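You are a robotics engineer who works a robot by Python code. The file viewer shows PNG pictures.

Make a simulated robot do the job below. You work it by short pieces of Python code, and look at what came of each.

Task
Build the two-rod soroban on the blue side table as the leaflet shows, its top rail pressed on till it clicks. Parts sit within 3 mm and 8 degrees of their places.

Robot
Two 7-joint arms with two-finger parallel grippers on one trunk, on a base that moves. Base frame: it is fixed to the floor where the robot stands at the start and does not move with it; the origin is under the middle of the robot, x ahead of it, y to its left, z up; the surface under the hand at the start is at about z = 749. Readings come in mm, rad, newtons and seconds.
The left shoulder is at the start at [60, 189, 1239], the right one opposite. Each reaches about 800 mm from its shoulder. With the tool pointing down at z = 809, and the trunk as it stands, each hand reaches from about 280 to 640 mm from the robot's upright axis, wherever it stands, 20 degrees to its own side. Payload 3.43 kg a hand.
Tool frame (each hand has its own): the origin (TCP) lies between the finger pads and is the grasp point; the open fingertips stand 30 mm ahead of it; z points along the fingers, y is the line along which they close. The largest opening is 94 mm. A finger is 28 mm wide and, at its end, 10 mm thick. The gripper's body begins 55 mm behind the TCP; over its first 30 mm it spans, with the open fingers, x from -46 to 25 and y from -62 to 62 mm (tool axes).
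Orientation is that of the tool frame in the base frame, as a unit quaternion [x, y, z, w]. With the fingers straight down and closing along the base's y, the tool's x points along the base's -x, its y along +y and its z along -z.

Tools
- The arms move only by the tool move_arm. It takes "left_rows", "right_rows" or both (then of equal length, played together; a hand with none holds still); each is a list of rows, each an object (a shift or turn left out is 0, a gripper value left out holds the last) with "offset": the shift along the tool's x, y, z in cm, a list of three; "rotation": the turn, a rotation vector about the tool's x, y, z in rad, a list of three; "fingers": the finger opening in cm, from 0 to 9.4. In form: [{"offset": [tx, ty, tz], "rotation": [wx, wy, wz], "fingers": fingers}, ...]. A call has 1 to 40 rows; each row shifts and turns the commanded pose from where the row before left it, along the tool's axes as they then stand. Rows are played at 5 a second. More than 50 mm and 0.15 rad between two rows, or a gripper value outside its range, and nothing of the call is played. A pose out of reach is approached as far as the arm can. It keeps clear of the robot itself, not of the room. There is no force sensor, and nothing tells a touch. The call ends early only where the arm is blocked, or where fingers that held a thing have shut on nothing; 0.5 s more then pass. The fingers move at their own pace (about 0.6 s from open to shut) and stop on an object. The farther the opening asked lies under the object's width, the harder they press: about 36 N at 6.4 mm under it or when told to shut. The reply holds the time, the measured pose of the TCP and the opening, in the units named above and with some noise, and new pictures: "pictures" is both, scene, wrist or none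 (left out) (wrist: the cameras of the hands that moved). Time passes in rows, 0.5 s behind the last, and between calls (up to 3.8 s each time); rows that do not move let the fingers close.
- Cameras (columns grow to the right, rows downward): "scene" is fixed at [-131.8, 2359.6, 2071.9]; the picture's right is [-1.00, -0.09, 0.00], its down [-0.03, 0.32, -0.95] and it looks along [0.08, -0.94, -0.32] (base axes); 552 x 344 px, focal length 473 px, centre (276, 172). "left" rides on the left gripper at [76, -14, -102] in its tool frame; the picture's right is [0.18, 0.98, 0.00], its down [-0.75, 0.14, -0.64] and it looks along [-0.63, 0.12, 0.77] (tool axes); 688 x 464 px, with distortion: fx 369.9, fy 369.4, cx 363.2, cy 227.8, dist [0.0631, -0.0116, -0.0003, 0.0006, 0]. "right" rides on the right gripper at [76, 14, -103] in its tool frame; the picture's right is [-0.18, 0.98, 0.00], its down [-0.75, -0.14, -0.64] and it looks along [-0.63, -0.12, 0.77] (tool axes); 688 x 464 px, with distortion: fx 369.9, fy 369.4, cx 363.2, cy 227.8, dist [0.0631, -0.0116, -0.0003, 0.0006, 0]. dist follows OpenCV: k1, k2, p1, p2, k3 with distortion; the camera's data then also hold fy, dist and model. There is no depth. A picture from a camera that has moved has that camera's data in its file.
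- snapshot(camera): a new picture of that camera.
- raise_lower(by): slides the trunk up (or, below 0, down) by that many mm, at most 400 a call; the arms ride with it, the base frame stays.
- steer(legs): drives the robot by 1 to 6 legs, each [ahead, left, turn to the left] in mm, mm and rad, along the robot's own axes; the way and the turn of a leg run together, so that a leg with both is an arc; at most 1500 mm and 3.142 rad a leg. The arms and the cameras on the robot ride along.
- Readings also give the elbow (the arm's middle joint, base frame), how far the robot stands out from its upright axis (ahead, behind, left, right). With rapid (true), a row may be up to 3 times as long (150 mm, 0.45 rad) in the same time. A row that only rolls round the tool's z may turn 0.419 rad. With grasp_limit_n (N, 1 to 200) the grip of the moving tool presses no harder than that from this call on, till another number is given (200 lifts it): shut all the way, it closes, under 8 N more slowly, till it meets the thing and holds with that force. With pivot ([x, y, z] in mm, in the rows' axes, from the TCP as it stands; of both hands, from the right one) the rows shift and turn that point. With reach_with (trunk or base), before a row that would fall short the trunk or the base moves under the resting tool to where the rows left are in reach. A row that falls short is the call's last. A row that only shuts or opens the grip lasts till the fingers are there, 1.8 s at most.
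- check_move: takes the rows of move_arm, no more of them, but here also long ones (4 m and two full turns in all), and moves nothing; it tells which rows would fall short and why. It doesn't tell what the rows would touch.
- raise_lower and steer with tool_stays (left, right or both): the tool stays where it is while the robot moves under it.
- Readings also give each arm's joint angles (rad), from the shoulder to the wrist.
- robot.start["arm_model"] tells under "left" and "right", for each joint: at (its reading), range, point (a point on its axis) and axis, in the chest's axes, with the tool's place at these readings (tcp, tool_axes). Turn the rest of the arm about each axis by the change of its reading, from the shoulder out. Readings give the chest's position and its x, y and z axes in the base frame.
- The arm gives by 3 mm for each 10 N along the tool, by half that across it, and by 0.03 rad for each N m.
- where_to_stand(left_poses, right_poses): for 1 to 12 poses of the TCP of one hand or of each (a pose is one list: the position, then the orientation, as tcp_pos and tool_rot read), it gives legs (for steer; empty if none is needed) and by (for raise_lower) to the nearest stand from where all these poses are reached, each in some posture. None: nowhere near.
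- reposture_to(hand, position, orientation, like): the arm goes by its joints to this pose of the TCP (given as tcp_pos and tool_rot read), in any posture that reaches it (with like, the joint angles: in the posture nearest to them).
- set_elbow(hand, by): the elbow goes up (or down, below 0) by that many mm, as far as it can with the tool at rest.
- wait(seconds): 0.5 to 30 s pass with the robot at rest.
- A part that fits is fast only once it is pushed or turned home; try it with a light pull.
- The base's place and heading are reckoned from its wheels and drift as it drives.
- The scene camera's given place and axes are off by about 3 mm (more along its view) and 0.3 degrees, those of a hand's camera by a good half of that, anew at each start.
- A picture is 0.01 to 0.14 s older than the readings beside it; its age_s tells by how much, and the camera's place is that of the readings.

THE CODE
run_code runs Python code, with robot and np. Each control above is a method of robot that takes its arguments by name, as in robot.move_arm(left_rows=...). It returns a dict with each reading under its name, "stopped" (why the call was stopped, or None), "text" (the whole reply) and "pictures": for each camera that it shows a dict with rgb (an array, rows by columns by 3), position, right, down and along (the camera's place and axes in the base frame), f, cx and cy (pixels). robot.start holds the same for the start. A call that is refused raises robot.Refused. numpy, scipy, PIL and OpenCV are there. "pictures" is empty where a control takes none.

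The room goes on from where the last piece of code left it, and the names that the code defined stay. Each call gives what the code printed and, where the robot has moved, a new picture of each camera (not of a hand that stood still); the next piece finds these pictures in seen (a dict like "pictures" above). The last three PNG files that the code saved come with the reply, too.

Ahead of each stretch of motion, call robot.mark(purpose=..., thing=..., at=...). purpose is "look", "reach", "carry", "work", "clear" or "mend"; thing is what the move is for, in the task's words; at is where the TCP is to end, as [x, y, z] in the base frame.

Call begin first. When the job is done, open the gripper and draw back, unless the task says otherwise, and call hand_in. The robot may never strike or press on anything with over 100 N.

Request:
begin()

```text
The code runs in /workdir/runs/start0.
t: 0.0
left_tcp_pos: [349.0, -22.4, 1098.9]
left_tool_rot: [-0.001, 1.0, 0.0, 0.001]
left_opening: 93.9
left_joint angles: [-0.628, 0.304, 0.312, 1.887, 0.002, 0.637, 0.627]
left_elbow: [195.2, 91.1, 1497.9]
right_tcp_pos: [214.4, -511.8, 1037.5]
right_tool_rot: [-0.001, 1.0, 0.0, 0.0]
right_opening: 93.8
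right_joint angles: [1.124, 0.304, 0.595, 1.728, 0.0, 0.515, -1.124]
right_elbow: [142.6, -361.8, 1463.4]
trunk travel left (down, up): [-811.0, 179.0]
robot x, y, heading: [-0.2, -2.7, -0.001]
stands out: [404.0, 230.0, 279.0, 574.0]
chest position: [1.8, -2.4, 1238.3]
chest axes: [[1.0, 0.0, -0.0008], [0.0, 1.0, 0.0015], [0.0008, -0.0015, 1.0]]
at 0 s; pictures: scene, right, left
```

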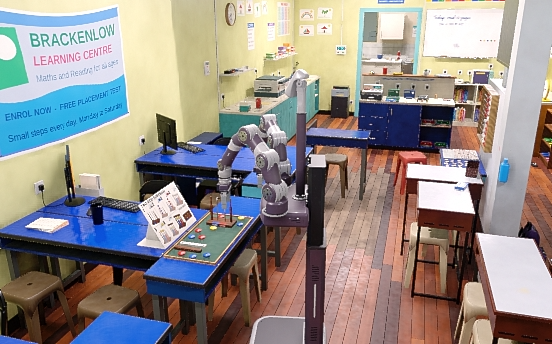

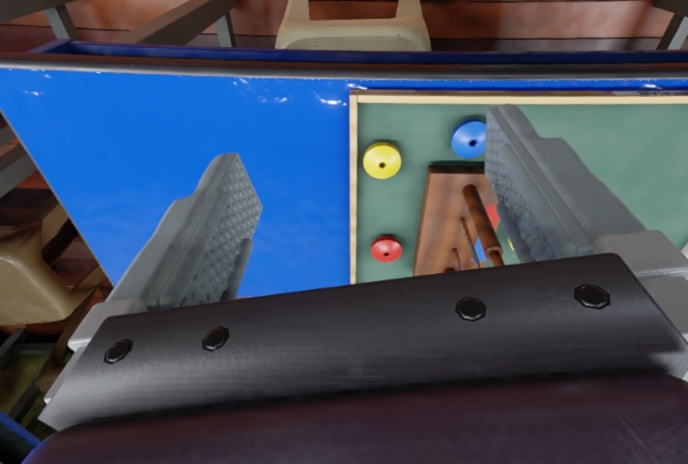

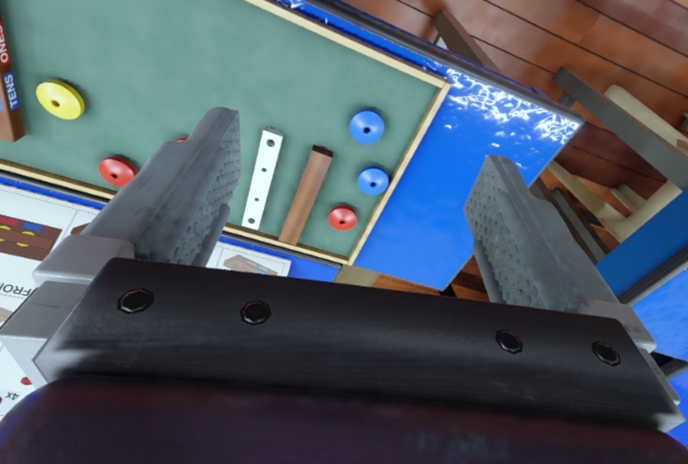

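```python
import cv2, os
from PIL import Image
print(robot.start.keys())
print(robot.start['arm_model'])
P=robot.start['pictures']
for k,v in P.items():
    print(k,{a:(b if a!='rgb' else b.shape) for a,b in v.items()})
def crop(img,box,s,name):
    im=Image.fromarray(img).crop(box); im=im.resize((int(im.width*s),int(im.height*s)),Image.LANCZOS); im.save(name)
crop(P['scene']['rgb'],(120,160,290,290),7,'a.png')
crop(P['left']['rgb'],(0,0,460,420),2.5,'b.png')
crop(P['right']['rgb'],(330,70,560,300),4,'c.png')
print(os.getcwd())
```

```text
dict_keys(['stopped', 'text', 't', 'left_tcp_pos', 'left_tool_rot', 'left_opening', 'left_joint angles', 'left_elbow', 'right_tcp_pos', 'right_tool_rot', 'right_opening', 'right_joint angles', 'right_elbow', 'trunk travel left (down, up)', 'robot x, y, heading', 'stands out', 'chest position', 'chest axes', 'pictures', 'arm_model'])
{'left': {'at': [-0.62867, 0.30421, 0.31172, 1.88653, 0.00157, 0.63652, 0.6271], 'range': [[-2.25147, 2.25147], [-0.31416, 2.70526], [-0.45379, 1.65806], [0.03491, 2.56563], [-2.86234, 2.86234], [-2.00713, 0.95993], [-3.00197, 3.00197]], 'point': [[59.1, 190.6, -99.8], [59.0, 190.7, 0.2], [97.4, 163.0, 151.7], [194.4, 92.6, 261.4], [258.7, 45.8, 212.8], [347.5, -18.9, 65.3], [347.7, -19.2, -4.7]], 'axis': [[-0.0008, 0.0015, 1.0], [0.588, 0.8088, -0.0008], [0.588, 0.8088, -0.0008], [0.588, 0.8088, -0.0008], [-0.483, 0.3519, 0.8018], [0.587, 0.8096, -0.0017], [-0.0023, 0.0038, 1.0]], 'slides': [False, False, False, False, False, False, False], 'tcp': [348.0, -19.7, -139.7], 'tool_axes': [[-1.0, 0.0002, -0.0023], [0.0002, 1.0, -0.0038], [0.0023, -0.0038, -1.0]]}, 'right': {'at': [1.12417, 0.30316, 0.59498, 1.72788, -0.00052, 0.51522, -1.12382], 'range': [[-2.25147, 2.25147], [-0.31416, 2.70526], [-0.45379, 1.65806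], [0.03491, 2.56563], [-2.86234, 2.86234], [-2.00713, 0.95993], [-3.00197, 3.00197]], 'point': [[59.1, -187.1, -99.3], [59.0, -186.9, 0.7], [79.4, -229.4, 152.3], [142.3, -360.8, 224.4], [173.8, -426.6, 166.3], [213.1, -508.7, 6.5], [213.1, -508.8, -63.5]], 'axis': [[0.0008, -0.0015, -1.0], [0.9019, 0.4319, 0.0], [0.9019, 0.4319, 0.0], [0.9019, 0.4319, 0.0], [0.2136, -0.4461, -0.8691], [0.9017, 0.4323, -0.0002], [0.0007, -0.002, -1.0]], 'slides': [False, False, False, False, False, False, False], 'tcp': [213.2, -509.1, -198.5], 'tool_axes': [[-1.0, 0.0, -0.0007], [0.0, 1.0, -0.002], [0.0007, -0.002, -1.0]]}}
scene {'position': array([-131.8, 2359.6, 2071.9]), 'right': array([-0.9963, -0.0856,  0.    ]), 'down': array([-0.0272,  0.3163, -0.9483]), 'along': array([ 0.0812, -0.9448, -0.3174]), 'f': 472.6, 'cx': 276.0, 'cy': 172.0, 'age_s': 0.129, 'rgb': (344, 552, 3)}
right {'position': array([ 137.3, -498. , 1140.6]), 'right': array([0.1843, 0.9829, 0.0026]), 'down': array([ 0.7542, -0.1431,  0.6408]), 'along': array([ 0.6303, -0.1161, -0.7677]), 'f': 369.9, 'cx': 363.2, 'cy': 227.8, 'fy': 369.4, 'dist': array([ 0.0631, -0.0116, -0.0003,  0.0006,  0.    ]), 'model': 'radial', 'age_s': 0.018, 'rgb': (464, 688, 3)}
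left {'position': array([ 273.4,  -37.7, 1201.5]), 'right': array([-0.184 ,  0.9829, -0.0015]), 'down': array([0.7522, 0.1418, 0.6435]), 'along': array([ 0.6328,  0.1172, -0.7654]), 'f': 369.9, 'cx': 363.2, 'cy': 227.8, 'fy': 369.4, 'dist': array([ 0.0631, -0.0116, -0.0003,  0.0006,  0.    ]), 'model': 'radial', 'age_s': 0.032, 'rgb': (464, 688, 3)}
/workdir/runs/start0
at 0 s; pictures: a.png, b.png, c.png
```

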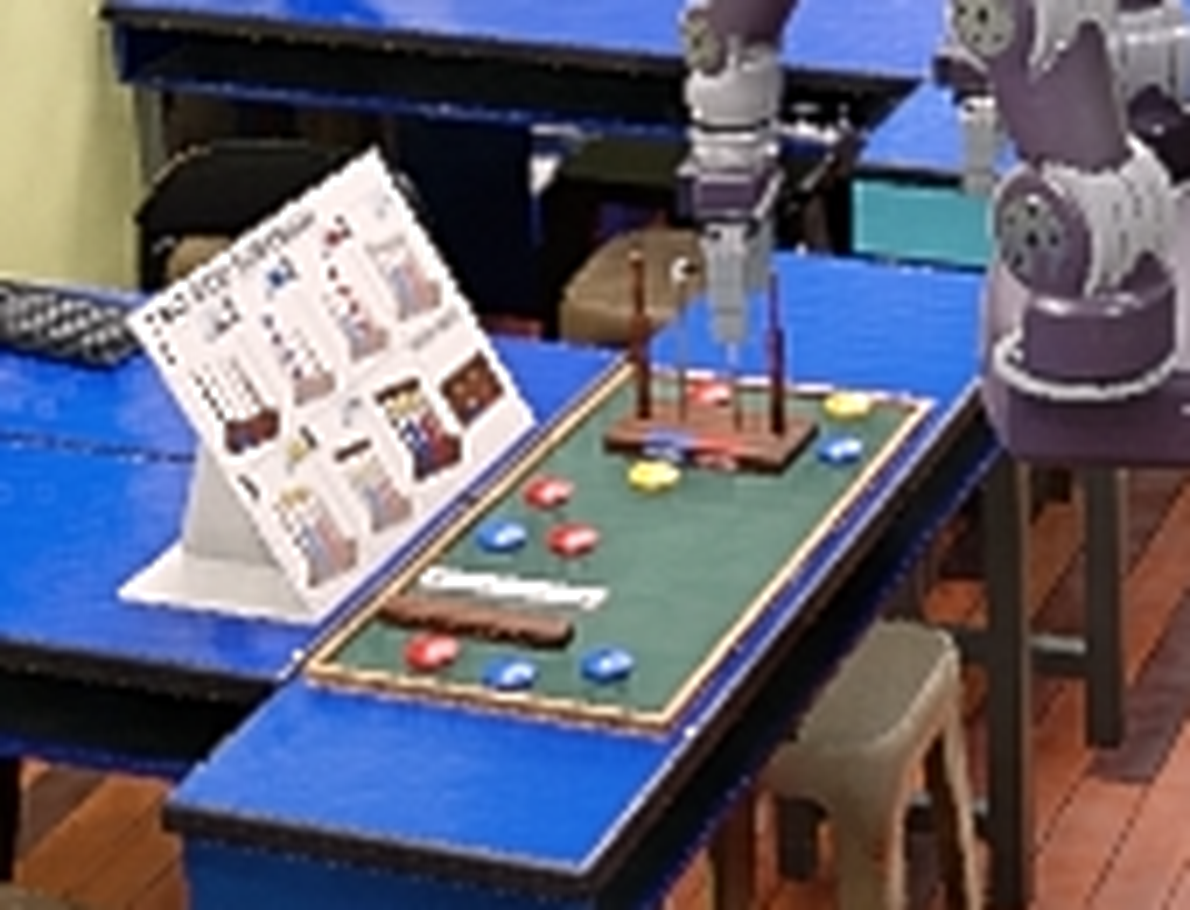

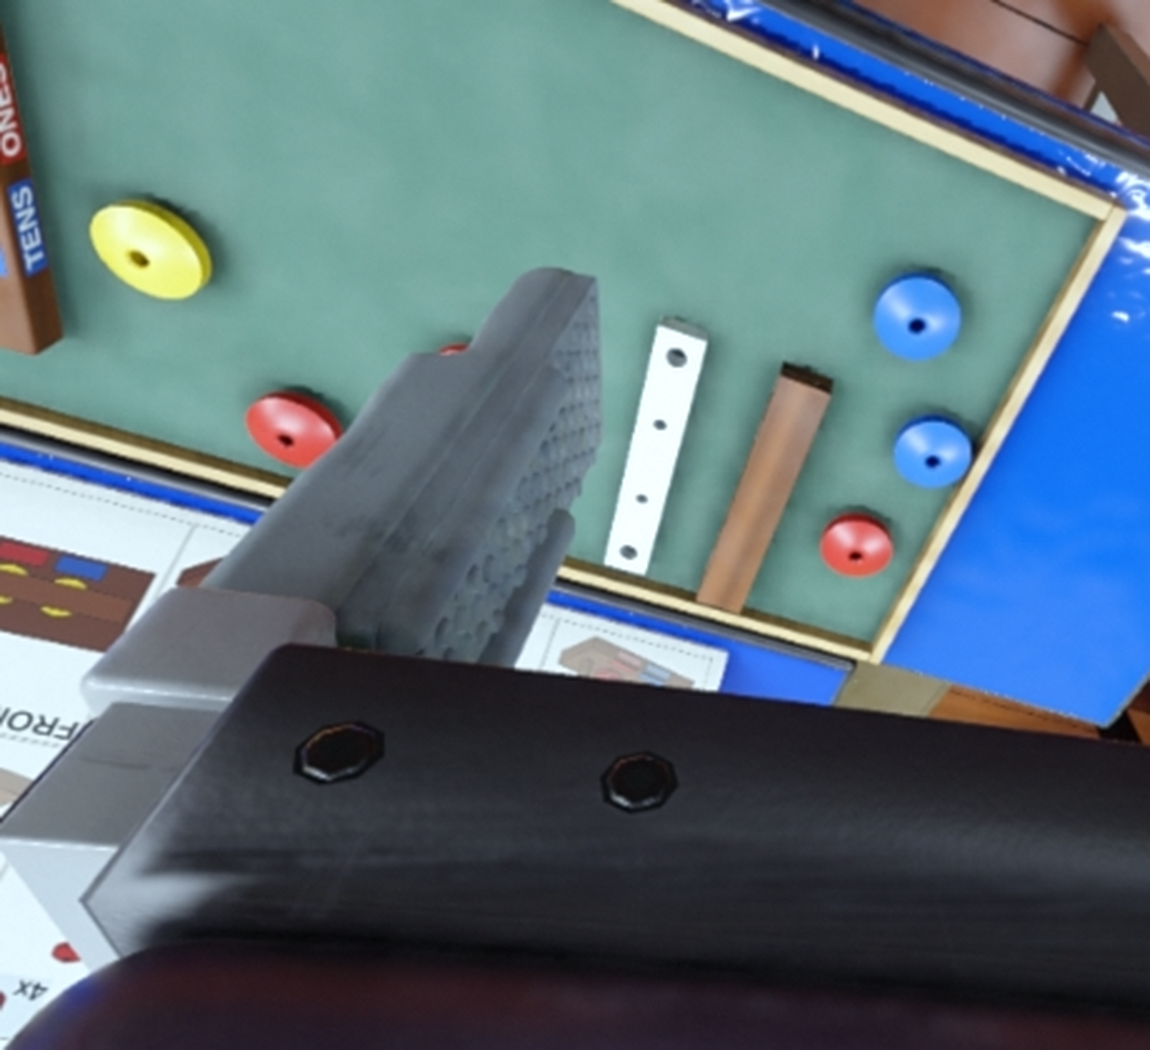

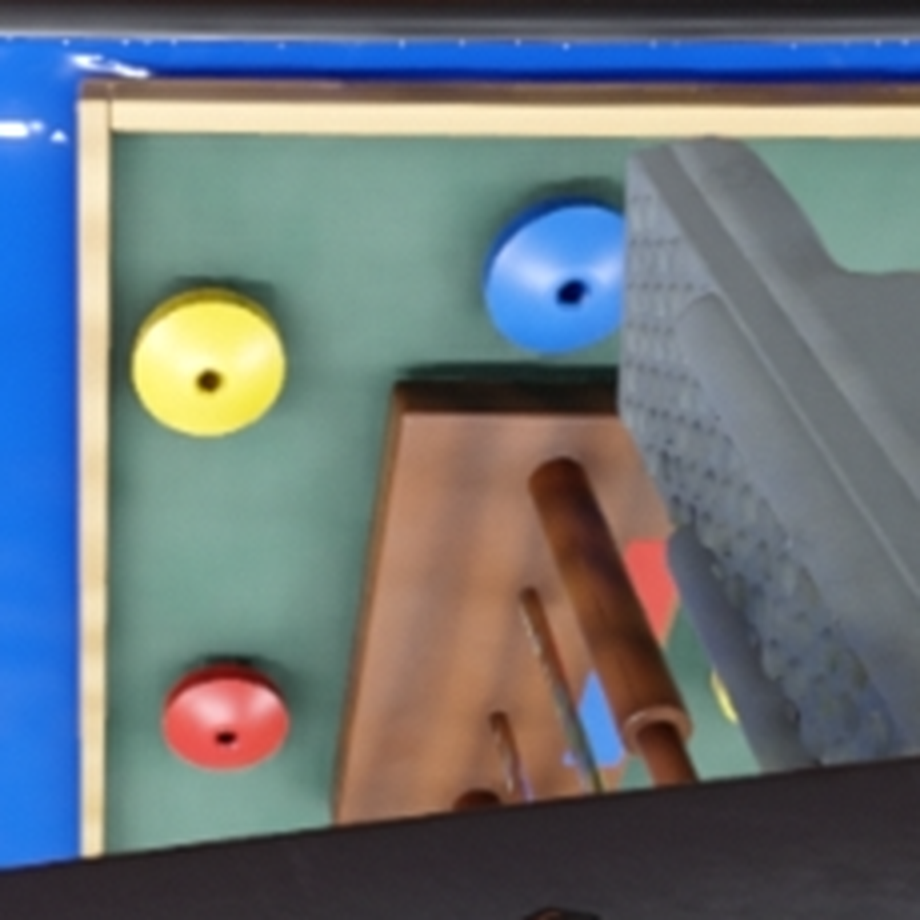

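```python
from scipy.spatial.transform import Rotation as Rot
from scipy.optimize import least_squares
np.set_printoptions(precision=3,suppress=True,linewidth=160)
def camR(c):
    R=np.array([c['right'],c['down'],c['along']],float)
    u,s,vt=np.linalg.svd(R); return u@vt
def camK(c):
    return np.array([[c['f'],0,c['cx']],[0,c.get('fy',c['f']),c['cy']],[0,0,1.]]), np.array(c.get('dist',np.zeros(5)),float)
def proj(c,X):
    X=np.asarray(X,float); sh=X.shape[:-1]
    q=(X.reshape(-1,3)-c['position'])@camR(c).T
    K,d=camK(c)
    z=np.where(q[:,2]>1e-6,q[:,2],np.nan)
    x=q[:,0]/z;y=q[:,1]/z; r2=x*x+y*y
    r2c=np.minimum(r2,3)
    k=1+d[0]*r2c+d[1]*r2c**2
    xd=x*k+2*d[2]*x*y+d[3]*(r2+2*x*x); yd=y*k+d[2]*(r2+2*y*y)+2*d[3]*x*y
    return np.stack([K[0,0]*xd+K[0,2],K[1,1]*yd+K[1,2]],-1).reshape(sh+(2,))
def ray(c,uv):
    K,d=camK(c)
    p=cv2.undistortPointsIter(np.array(uv,float).reshape(-1,1,2),K,d,None,None,(3,50,1e-9)).reshape(-1,2)
    v=np.c_[p,np.ones(len(p))]@camR(c)
    v/=np.linalg.norm(v,axis=1)[:,None]
    return v if np.ndim(uv)>1 else v[0]
def onz(c,uv,z):
    v=ray(c,uv); t=(z-c['position'][2])/v[...,2]
    return c['position']+v*np.asarray(t)[...,None]
def tri(obs):
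    A=np.zeros((3,3));b=np.zeros(3)
    for c,uv in obs:
        v=ray(c,uv);M=np.eye(3)-np.outer(v,v);A+=M;b+=M@c['position']
    X=np.linalg.solve(A,b)
    return X,[np.round(proj(c,X)-uv,1) for c,uv in obs]
def ortho(c,z,x0,x1,y0,y1,s,grid=50):
    xs=np.arange(x1,x0,-1/s);ys=np.arange(y1,y0,-1/s)
    Y,X=np.meshgrid(ys,xs)
    uv=np.nan_to_num(proj(c,np.stack([X,Y,np.full_like(X,z)],-1)),nan=-10).astype(np.float32)
    im=cv2.remap(c['rgb'],uv[...,0],uv[...,1],cv2.INTER_CUBIC)
    if grid:
        o=im.copy()
        for x in range(int(np.ceil(x0/grid)*grid),int(x1),grid):
            r=int((x1-x)*s);cv2.line(o,(0,r),(im.shape[1],r),(255,255,255),1)
        for y in range(int(np.ceil(y0/grid)*grid),int(y1),grid):
            r=int((y1-y)*s);cv2.line(o,(r,0),(r,im.shape[0]),(255,255,255),1)
        im=cv2.addWeighted(im,.7,o,.3,0)
        for x in range(int(np.ceil(x0/grid)*grid),int(x1),grid):
            cv2.putText(im,str(x),(0,int((x1-x)*s)),0,.4,(255,255,0),1)
        for y in range(int(np.ceil(y0/grid)*grid),int(y1),grid):
            cv2.putText(im,str(y),(int((y1-y)*s),12),0,.4,(255,255,0),1)
    return im
def save(im,n): Image.fromarray(im).save(n)
for k,n in zip(['scene','left','right'],'abc'):
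    save(ortho(P[k],752,0,900,-700,450,1.1),n+'.png')
```

```text
at 0 s; pictures: a.png, b.png, c.png
```

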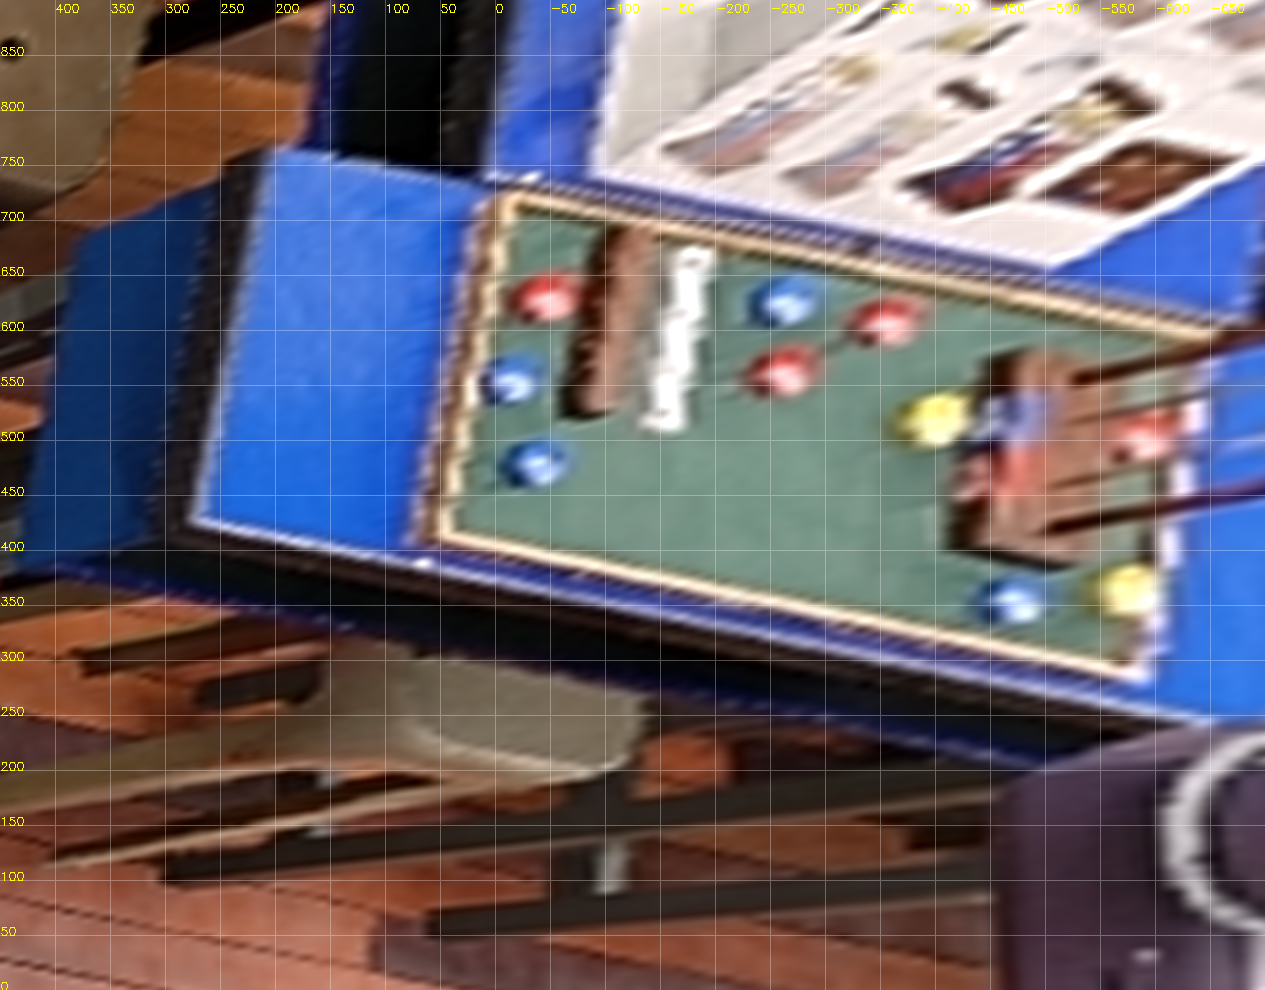

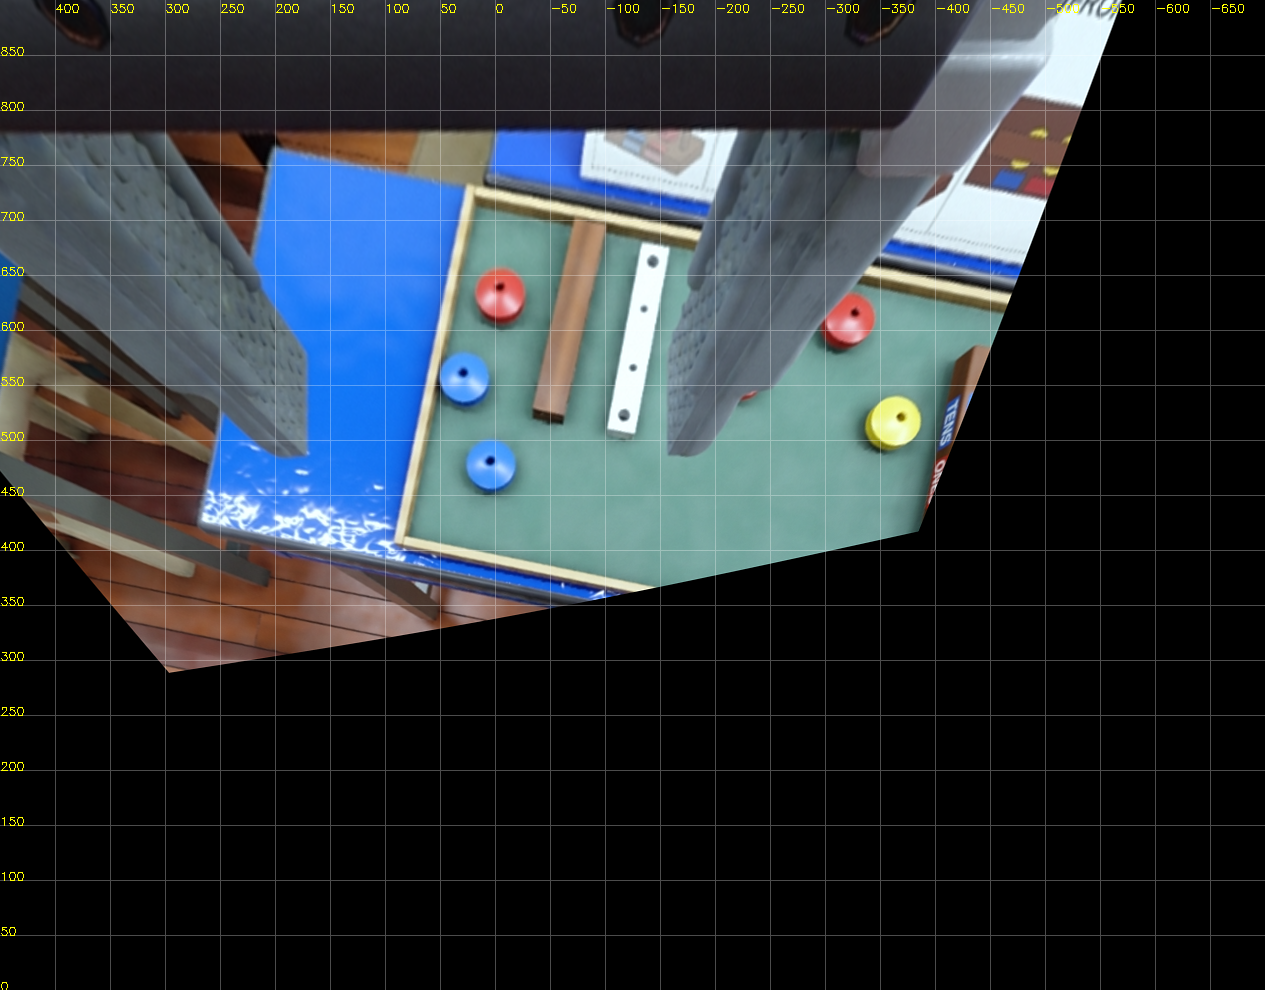

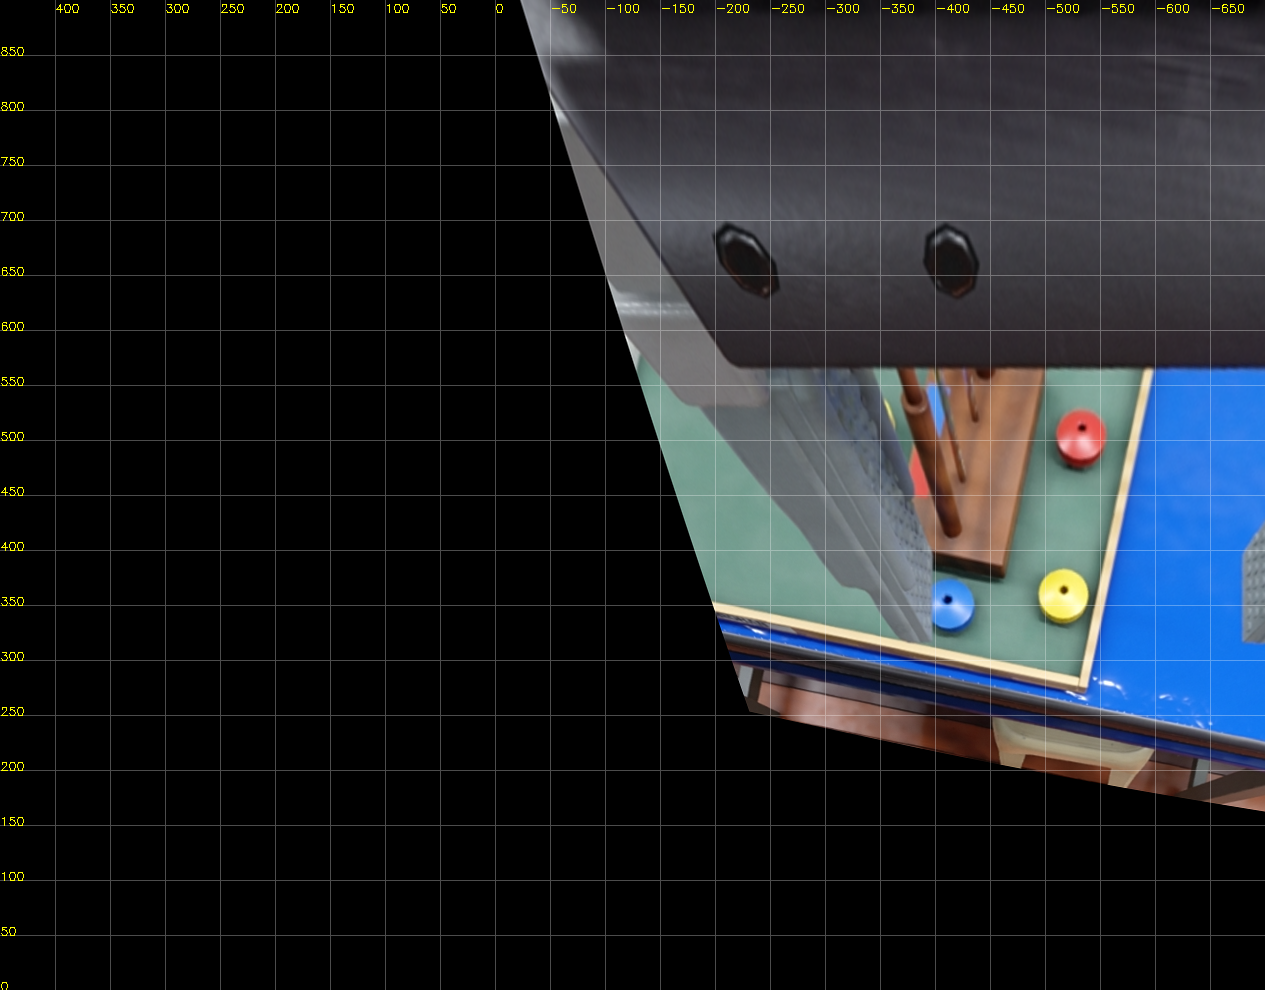

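```python
S=P['scene']
ims=[robot.snapshot(camera='scene')['pictures']['scene']['rgb'].astype(float) for i in range(6)]
S0=dict(S);S0['rgb']=np.mean(ims,0).astype(np.uint8)
crop(S0['rgb'],(130,200,350,344),5,'a.png')
def sp(u,v): return (120+u/7-.5,160+v/7-.5)
print('stool',[onz(S,sp(*p),450) for p in [(880,625),(945,635),(870,755),(775,740)]])
print('stool r',[onz(P['right'],p,450) for p in [(285,25),(425,28)]])
print('base',[onz(S,p,250) for p in [(256,320),(300,318),(251,340)]])
print('leaflet bottom',onz(S,sp(312,615),752),onz(S,sp(535,420),752))
q=[0,1,0,0]
def Rdown(yaw,pitch=0): # yaw about base z; pitch>0 points the fingers forward
    return (Rot.from_euler('z',yaw)*Rot.from_euler('y',-pitch)*Rot.from_quat([0,1,0,0]))
q=list(Rdown(-.19).as_quat())
pts=[(630,-5,785),(555,28,785),(478,3,785),(620,-225,785),(607,-320,785),(500,-532,785),(358,-517,785),(350,-412,785),(505,-438,1000),(450,-427,1000)]
r=robot.where_to_stand(right_poses=[list(p)+q for p in pts]);print(r['text'])
```

```text
stool [array([ 355.533, -694.429,  450.   ]), array([ 285.376, -678.458,  450.   ]), array([ 326.034, -430.296,  450.   ]), array([ 422.319, -450.779,  450.   ])]
stool r [array([ 252.726, -648.781,  450.   ]), array([ 299.516, -422.646,  450.   ])]
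base [array([ 208.735, -137.627,  250.   ]), array([ -65.557, -181.836,  250.   ]), array([213.995,  55.26 , 250.   ])]
leaflet bottom [ 749.242 -102.249  752.   ] [ 658.911 -513.722  752.   ]
legs: [[75.0, -75.0, 0.0], [0.0, 0.0, 0.524]]
by: -100.0
at 0 s; pictures: scene, a.png
```

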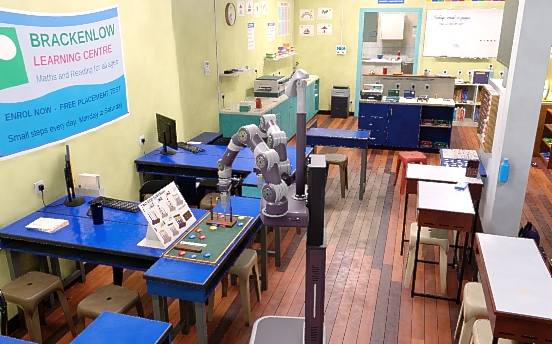

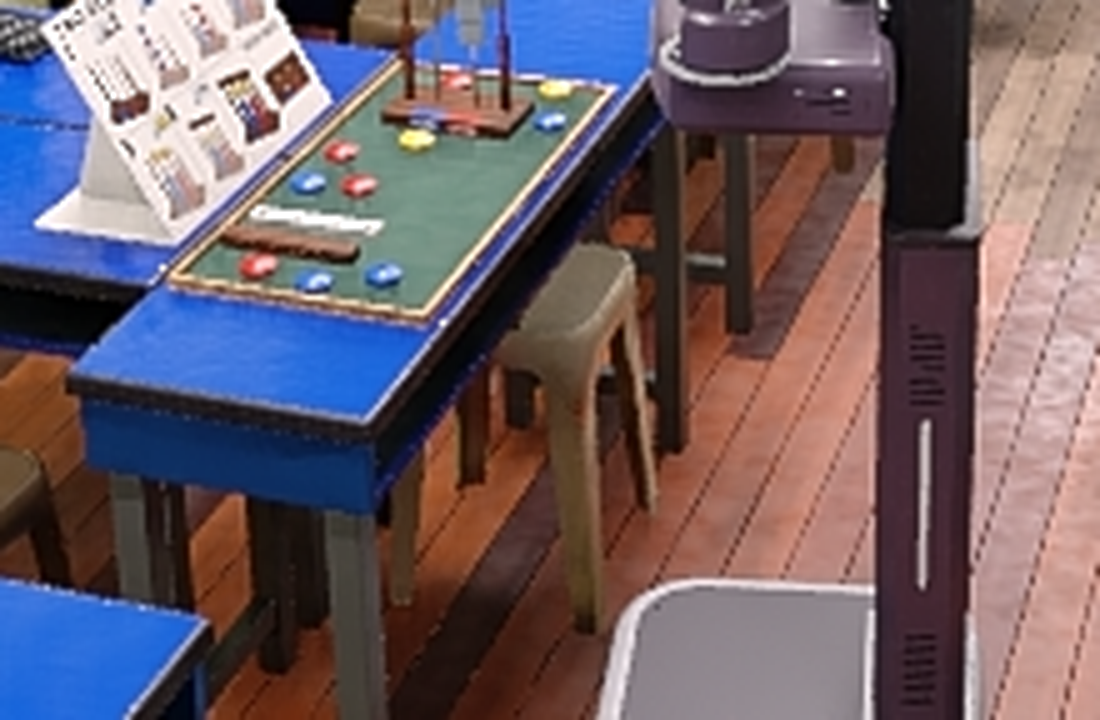

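```python
print('stool leg',onz(S,(248,326),0))
robot.mark(purpose='reach',thing='soroban parts on the blue side table',at=[450,-410,1037])
r=robot.steer(legs=[[75,-25,0.36]])
print(r['text']);last=r
```

```text
stool leg [ 302.661 -407.642    0.   ]
t: 1.7
left_tcp_pos: [409.3, 89.0, 1098.7]
left_tool_rot: [-0.174, 0.985, 0.0, 0.001]
left_opening: 93.9
left_joint angles: [-0.63, 0.304, 0.312, 1.887, 0.002, 0.637, 0.628]
left_elbow: [229.0, 142.2, 1499.0]
right_tcp_pos: [451.5, -419.2, 1038.0]
right_tool_rot: [-0.174, 0.985, 0.0, 0.0]
right_opening: 93.8
right_joint angles: [1.126, 0.304, 0.595, 1.728, -0.002, 0.517, -1.124]
right_elbow: [333.0, -306.1, 1463.7]
trunk travel left (down, up): [-811.0, 179.0]
robot x, y, heading: [75.4, -10.3, 0.349]
stands out: [403.0, 254.0, 279.0, 575.0]
chest position: [75.6, -13.1, 1239.7]
chest axes: [[0.9389, 0.3442, 0.0006], [-0.3442, 0.9389, 0.0016], [0.0, -0.0017, 1.0]]
at 2 s; pictures: scene, right, left
```

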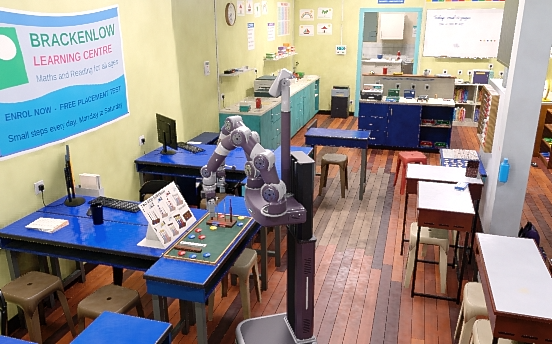

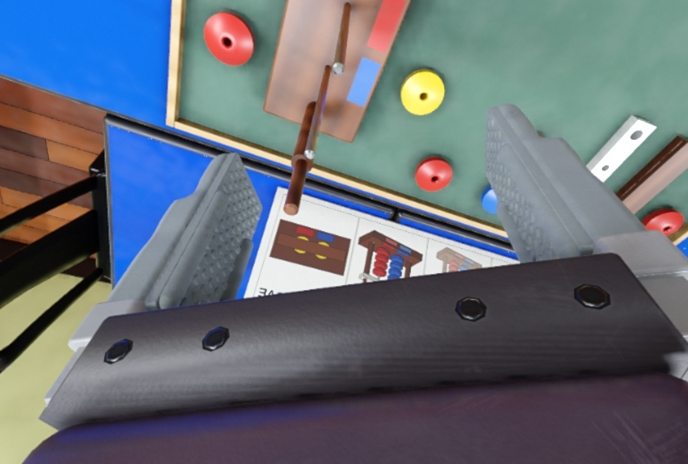

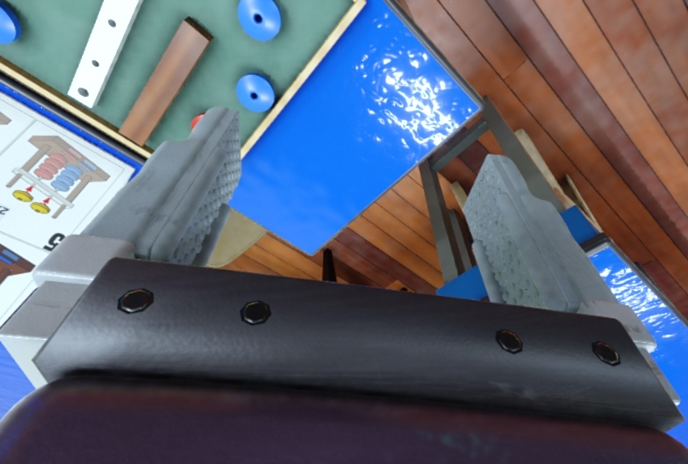

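```python
views={}
def keep(name,r=None,c=None):
    c=dict(c if c is not None else r['pictures']['right'])
    rr=r or last
    c['tcp']=np.array(rr['right_tcp_pos']);c['rot']=Rot.from_quat(rr['right_tool_rot']);c['open']=rr['right_opening']
    views[name]=c;return c
keep('v0',robot.start);keep('v1',c=seen['right']);L1=seen['left'];L0=P['left']
cmd={h:[np.array(last[h+'_tcp_pos'],float),Rot.from_quat(last[h+'_tool_rot']),9.4] for h in('left','right')}
def path(h,wps,step=42,rstep=.13,n=None,rnd=25):
    """wps: list of (pos,rot or None,fingers or None) -> list of poses, eased, corners rounded"""
    p,R,f=cmd[h];Ps=[p];Rs=[R];Fs=[f]
    for w in wps:
        Ps.append(np.array(w[0],float));Rs.append(w[1] if len(w)>1 and w[1] is not None else Rs[-1]);Fs.append(w[2] if len(w)>2 and w[2] is not None else Fs[-1])
    Ps=np.array(Ps)
    d=[max(np.linalg.norm(Ps[i+1]-Ps[i])/step,(Rs[i].inv()*Rs[i+1]).magnitude()/rstep,1e-6) for i in range(len(Ps)-1)]
    s=np.r_[0,np.cumsum(d)];T=s[-1]
    if n is None: n=max(int(np.ceil(T+1.1)),1) if T>.15 else 1
    w=np.ones(n)
    if n>1:w[0]=.55;w[-1]=.35
    ts=np.cumsum(w)/w.sum()*T
    out=[]
    def pos(t): return np.array([np.interp(t,s,Ps[:,k]) for k in range(3)])
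    for t in ts:
        i=min(np.searchsorted(s,t,side='right')-1,len(d)-1);a=min((t-s[i])/d[i],1)
        hw=min(rnd/step,t,max(T-t,0))
        pp=np.mean([pos(t+u) for u in np.linspace(-hw,hw,9)],0)
        out.append((pp,Rs[i]*Rot.from_rotvec(a*(Rs[i].inv()*Rs[i+1]).as_rotvec()),Fs[i]+a*(Fs[i+1]-Fs[i])))
    return out
def torows(h,poses):
    p,R,f=cmd[h];rows=[]
    for p2,R2,f2 in poses:
        row={'offset':[float(x) for x in R.inv().apply(p2-p)/10],'rotation':[float(x) for x in (R.inv()*R2).as_rotvec()]}
        if abs(f2-f)>1e-6: row['fingers']=float(np.clip(f2,0,9.4))
        rows.append(row);p,R,f=p2,R2,f2
    return rows
def report(r):
    p=np.array(r['right_tcp_pos']);R=Rot.from_quat(r['right_tool_rot'])
    print('t',r['t'],'tcp',p,'err',p-cmd['right'][0],'rot err',(R*cmd['right'][1].inv()).as_rotvec(),'open',r['right_opening'],'chest z',r['chest position'][2],'STOP:%s'%r['stopped'] if r['stopped'] else '')
def play(poses,lposes=None,name=None,**kw):
    global last
    a={'right_rows':torows('right',poses)}
    if lposes: a['left_rows']=torows('left',lposes)
    r=robot.move_arm(**a,pictures='wrist' if name else 'none',**kw)
    cmd['right']=list(poses[-1])
    if lposes: cmd['left']=list(lposes[-1])
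    last=r;report(r)
    if name: keep(name,r)
    if r['stopped']: print(r['text']); raise RuntimeError('stopped')
    return r
def go(wps,name=None,step=42,rstep=.13,rnd=25,**kw): return play(path('right',wps,step,rstep,rnd=rnd),name=name,**kw)
Rlook=Rot.from_euler('z',-.19)*Rot.from_euler('y',-.58)*Rdown(.185)
pr=path('right',[((575,-275,1095),Rlook)])
pl=path('left',[((320,320,1100),None)],n=len(pr))
print(robot.check_move(right_rows=torows('right',pr),left_rows=torows('left',pl))['text'])
robot.mark(purpose='look',thing='leaflet',at=[575,-275,1095])
r=play(pr,pl,name='v2');print(r['text'])
save(cv2.resize(views['v2']['rgb'][:300][::-1,::-1],None,fx=2.5,fy=2.5,interpolation=cv2.INTER_CUBIC),'a.png')
```

```text
every row is in reach
t 4.2 tcp [ 577.2 -271.7 1096.3] err [2.2 3.3 1.3] rot err [ 0.001 -0.     0.005] open 93.8 chest z 1238.2 
t: 4.2
left_tcp_pos: [321.4, 319.0, 1099.7]
left_tool_rot: [-0.174, 0.985, 0.0, 0.0]
left_opening: 93.9
left_joint angles: [0.129, 0.099, 0.387, 2.129, 0.002, 0.524, -0.131]
left_elbow: [175.7, 242.7, 1522.4]
right_tcp_pos: [577.2, -271.7, 1096.3]
right_tool_rot: [0.0, 0.958, -0.052, 0.281]
right_opening: 93.8
right_joint angles: [0.653, -0.288, 1.14, 1.676, 1.019, 0.075, -1.3]
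right_elbow: [288.4, -196.1, 1469.7]
left joints allow a turn about the tool's z of: [2.793, -3.142]
right joints allow a turn about the tool's z of: [6.109, -2.094]
trunk travel left (down, up): [-811.0, 179.0]
robot x, y, heading: [75.4, -10.3, 0.349]
stands out: [427.0, 254.0, 287.0, 483.0]
chest position: [75.2, -11.0, 1238.2]
chest axes: [[0.9391, 0.3437, -0.0008], [-0.3437, 0.9391, 0.0004], [0.0009, -0.0001, 1.0]]
at 4 s; pictures: scene, right, left, a.png
```

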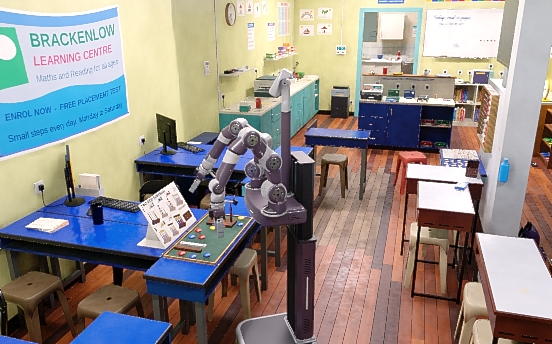

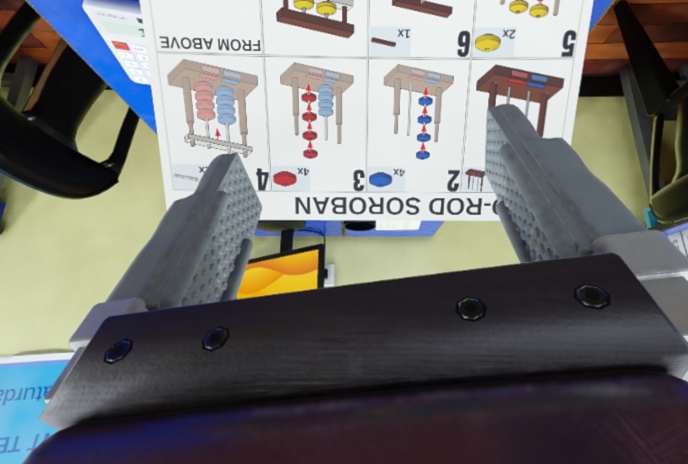

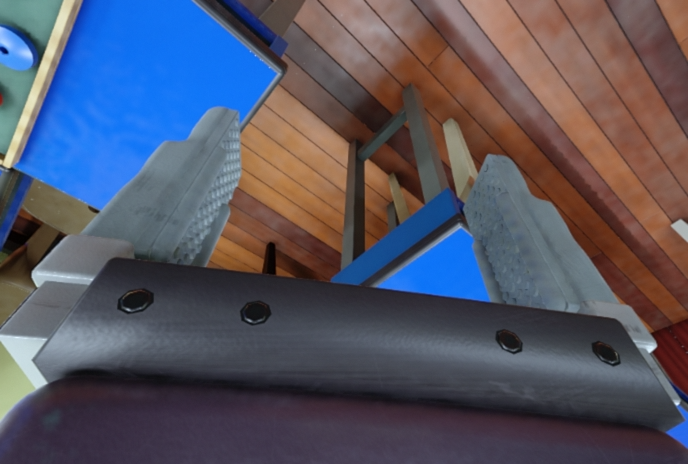

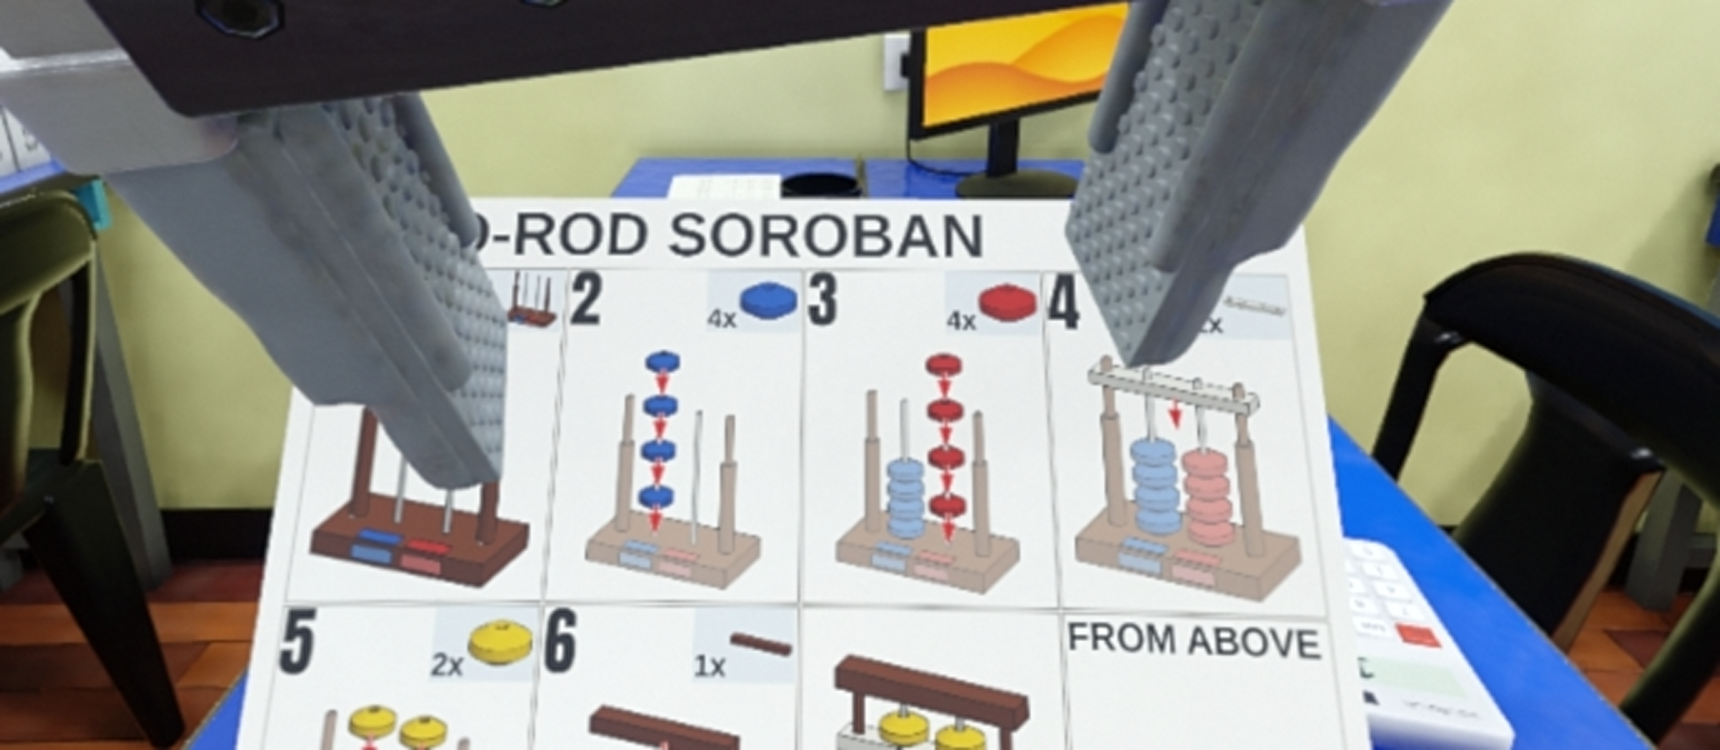

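```python
def snap(name=None,n=1):
    global last
    rs=[robot.snapshot(camera='right') for i in range(n)]
    c=dict(rs[-1]['pictures']['right'])
    c['rgb']=np.mean([x['pictures']['right']['rgb'] for x in rs],0).round().astype(np.uint8)
    for k in('position','right','down','along'): c[k]=np.mean([x['pictures']['right'][k] for x in rs],0)
    return rs,c
rs,c=snap(n=4)
print(rs[0]['text'])
for x in rs: print(x.get('t'),x.get('right_tcp_pos'),x.get('right_tool_rot'),x['pictures']['right']['position'],x['pictures']['right']['along'])
print(views['v2']['position'],seen['right']['position'])
```

```text
taken
None None None [ 458.3 -249.  1138.9] [ 0.94  -0.177 -0.291]
None None None [ 458.3 -249.  1138.9] [ 0.94  -0.177 -0.291]
None None None [ 458.3 -249.  1138.9] [ 0.94  -0.177 -0.291]
None None None [ 458.3 -249.  1138.9] [ 0.94  -0.177 -0.291]
[ 458.3 -249.  1138.9] [ 458.3 -249.  1138.9]
at 4 s; pictures: none, as the robot has not moved
```

```python
YAW=-.19;RD=Rdown(YAW)
cmd['right'][0]=np.array(last['right_tcp_pos']);cmd['right'][1]=Rot.from_quat(last['right_tool_rot'])
robot.mark(purpose='reach',thing='blue bead',at=[620,-225,785])
r=go([((595,-245,985),RD)],name='v3')
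print(r['text'])
save(cv2.resize(views['v3']['rgb'][:300][::-1,::-1],None,fx=2.5,fy=2.5,interpolation=cv2.INTER_CUBIC),'a.png')
save(ortho(views['v3'],760,500,750,-450,50,3),'b.png')
save(ortho(views['v1'],760,400,750,-600,50,2.5),'c.png')
```

```text
t 5.5 tcp [ 581.3 -263.4 1053.8] err [-13.7 -18.4  68.8] rot err [-0.101 -0.342  0.116] open 93.8 chest z 1238.2 
t: 5.5
left_tcp_pos: [321.7, 319.1, 1100.0]
left_tool_rot: [-0.174, 0.985, 0.0, 0.0]
left_opening: 93.9
left_joint angles: [0.131, 0.098, 0.387, 2.129, 0.002, 0.525, -0.133]
left_elbow: [172.7, 241.7, 1520.2]
right_tcp_pos: [581.3, -263.4, 1053.8]
right_tool_rot: [0.036, 0.983, -0.034, 0.174]
right_opening: 93.8
right_joint angles: [0.597, 0.483, 0.154, 2.142, 0.935, 0.009, -1.107]
right_elbow: [388.6, -214.3, 1485.4]
right hand out of reach, approached as far as the arm can: row 3 (row 3: the arm can't take that pose from this posture; short by 16.0 mm and 0.087 rad)
right joints allow a turn about the tool's z of: [5.934, -2.793]
trunk travel left (down, up): [-811.0, 179.0]
robot x, y, heading: [75.3, -10.3, 0.349]
stands out: [433.0, 254.0, 288.0, 473.0]
chest position: [75.0, -10.9, 1238.2]
chest axes: [[0.9391, 0.3438, -0.0006], [-0.3438, 0.9391, 0.0002], [0.0007, 0.0, 1.0]]
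at 5 s; pictures: scene, right, a.png, b.png, c.png
```

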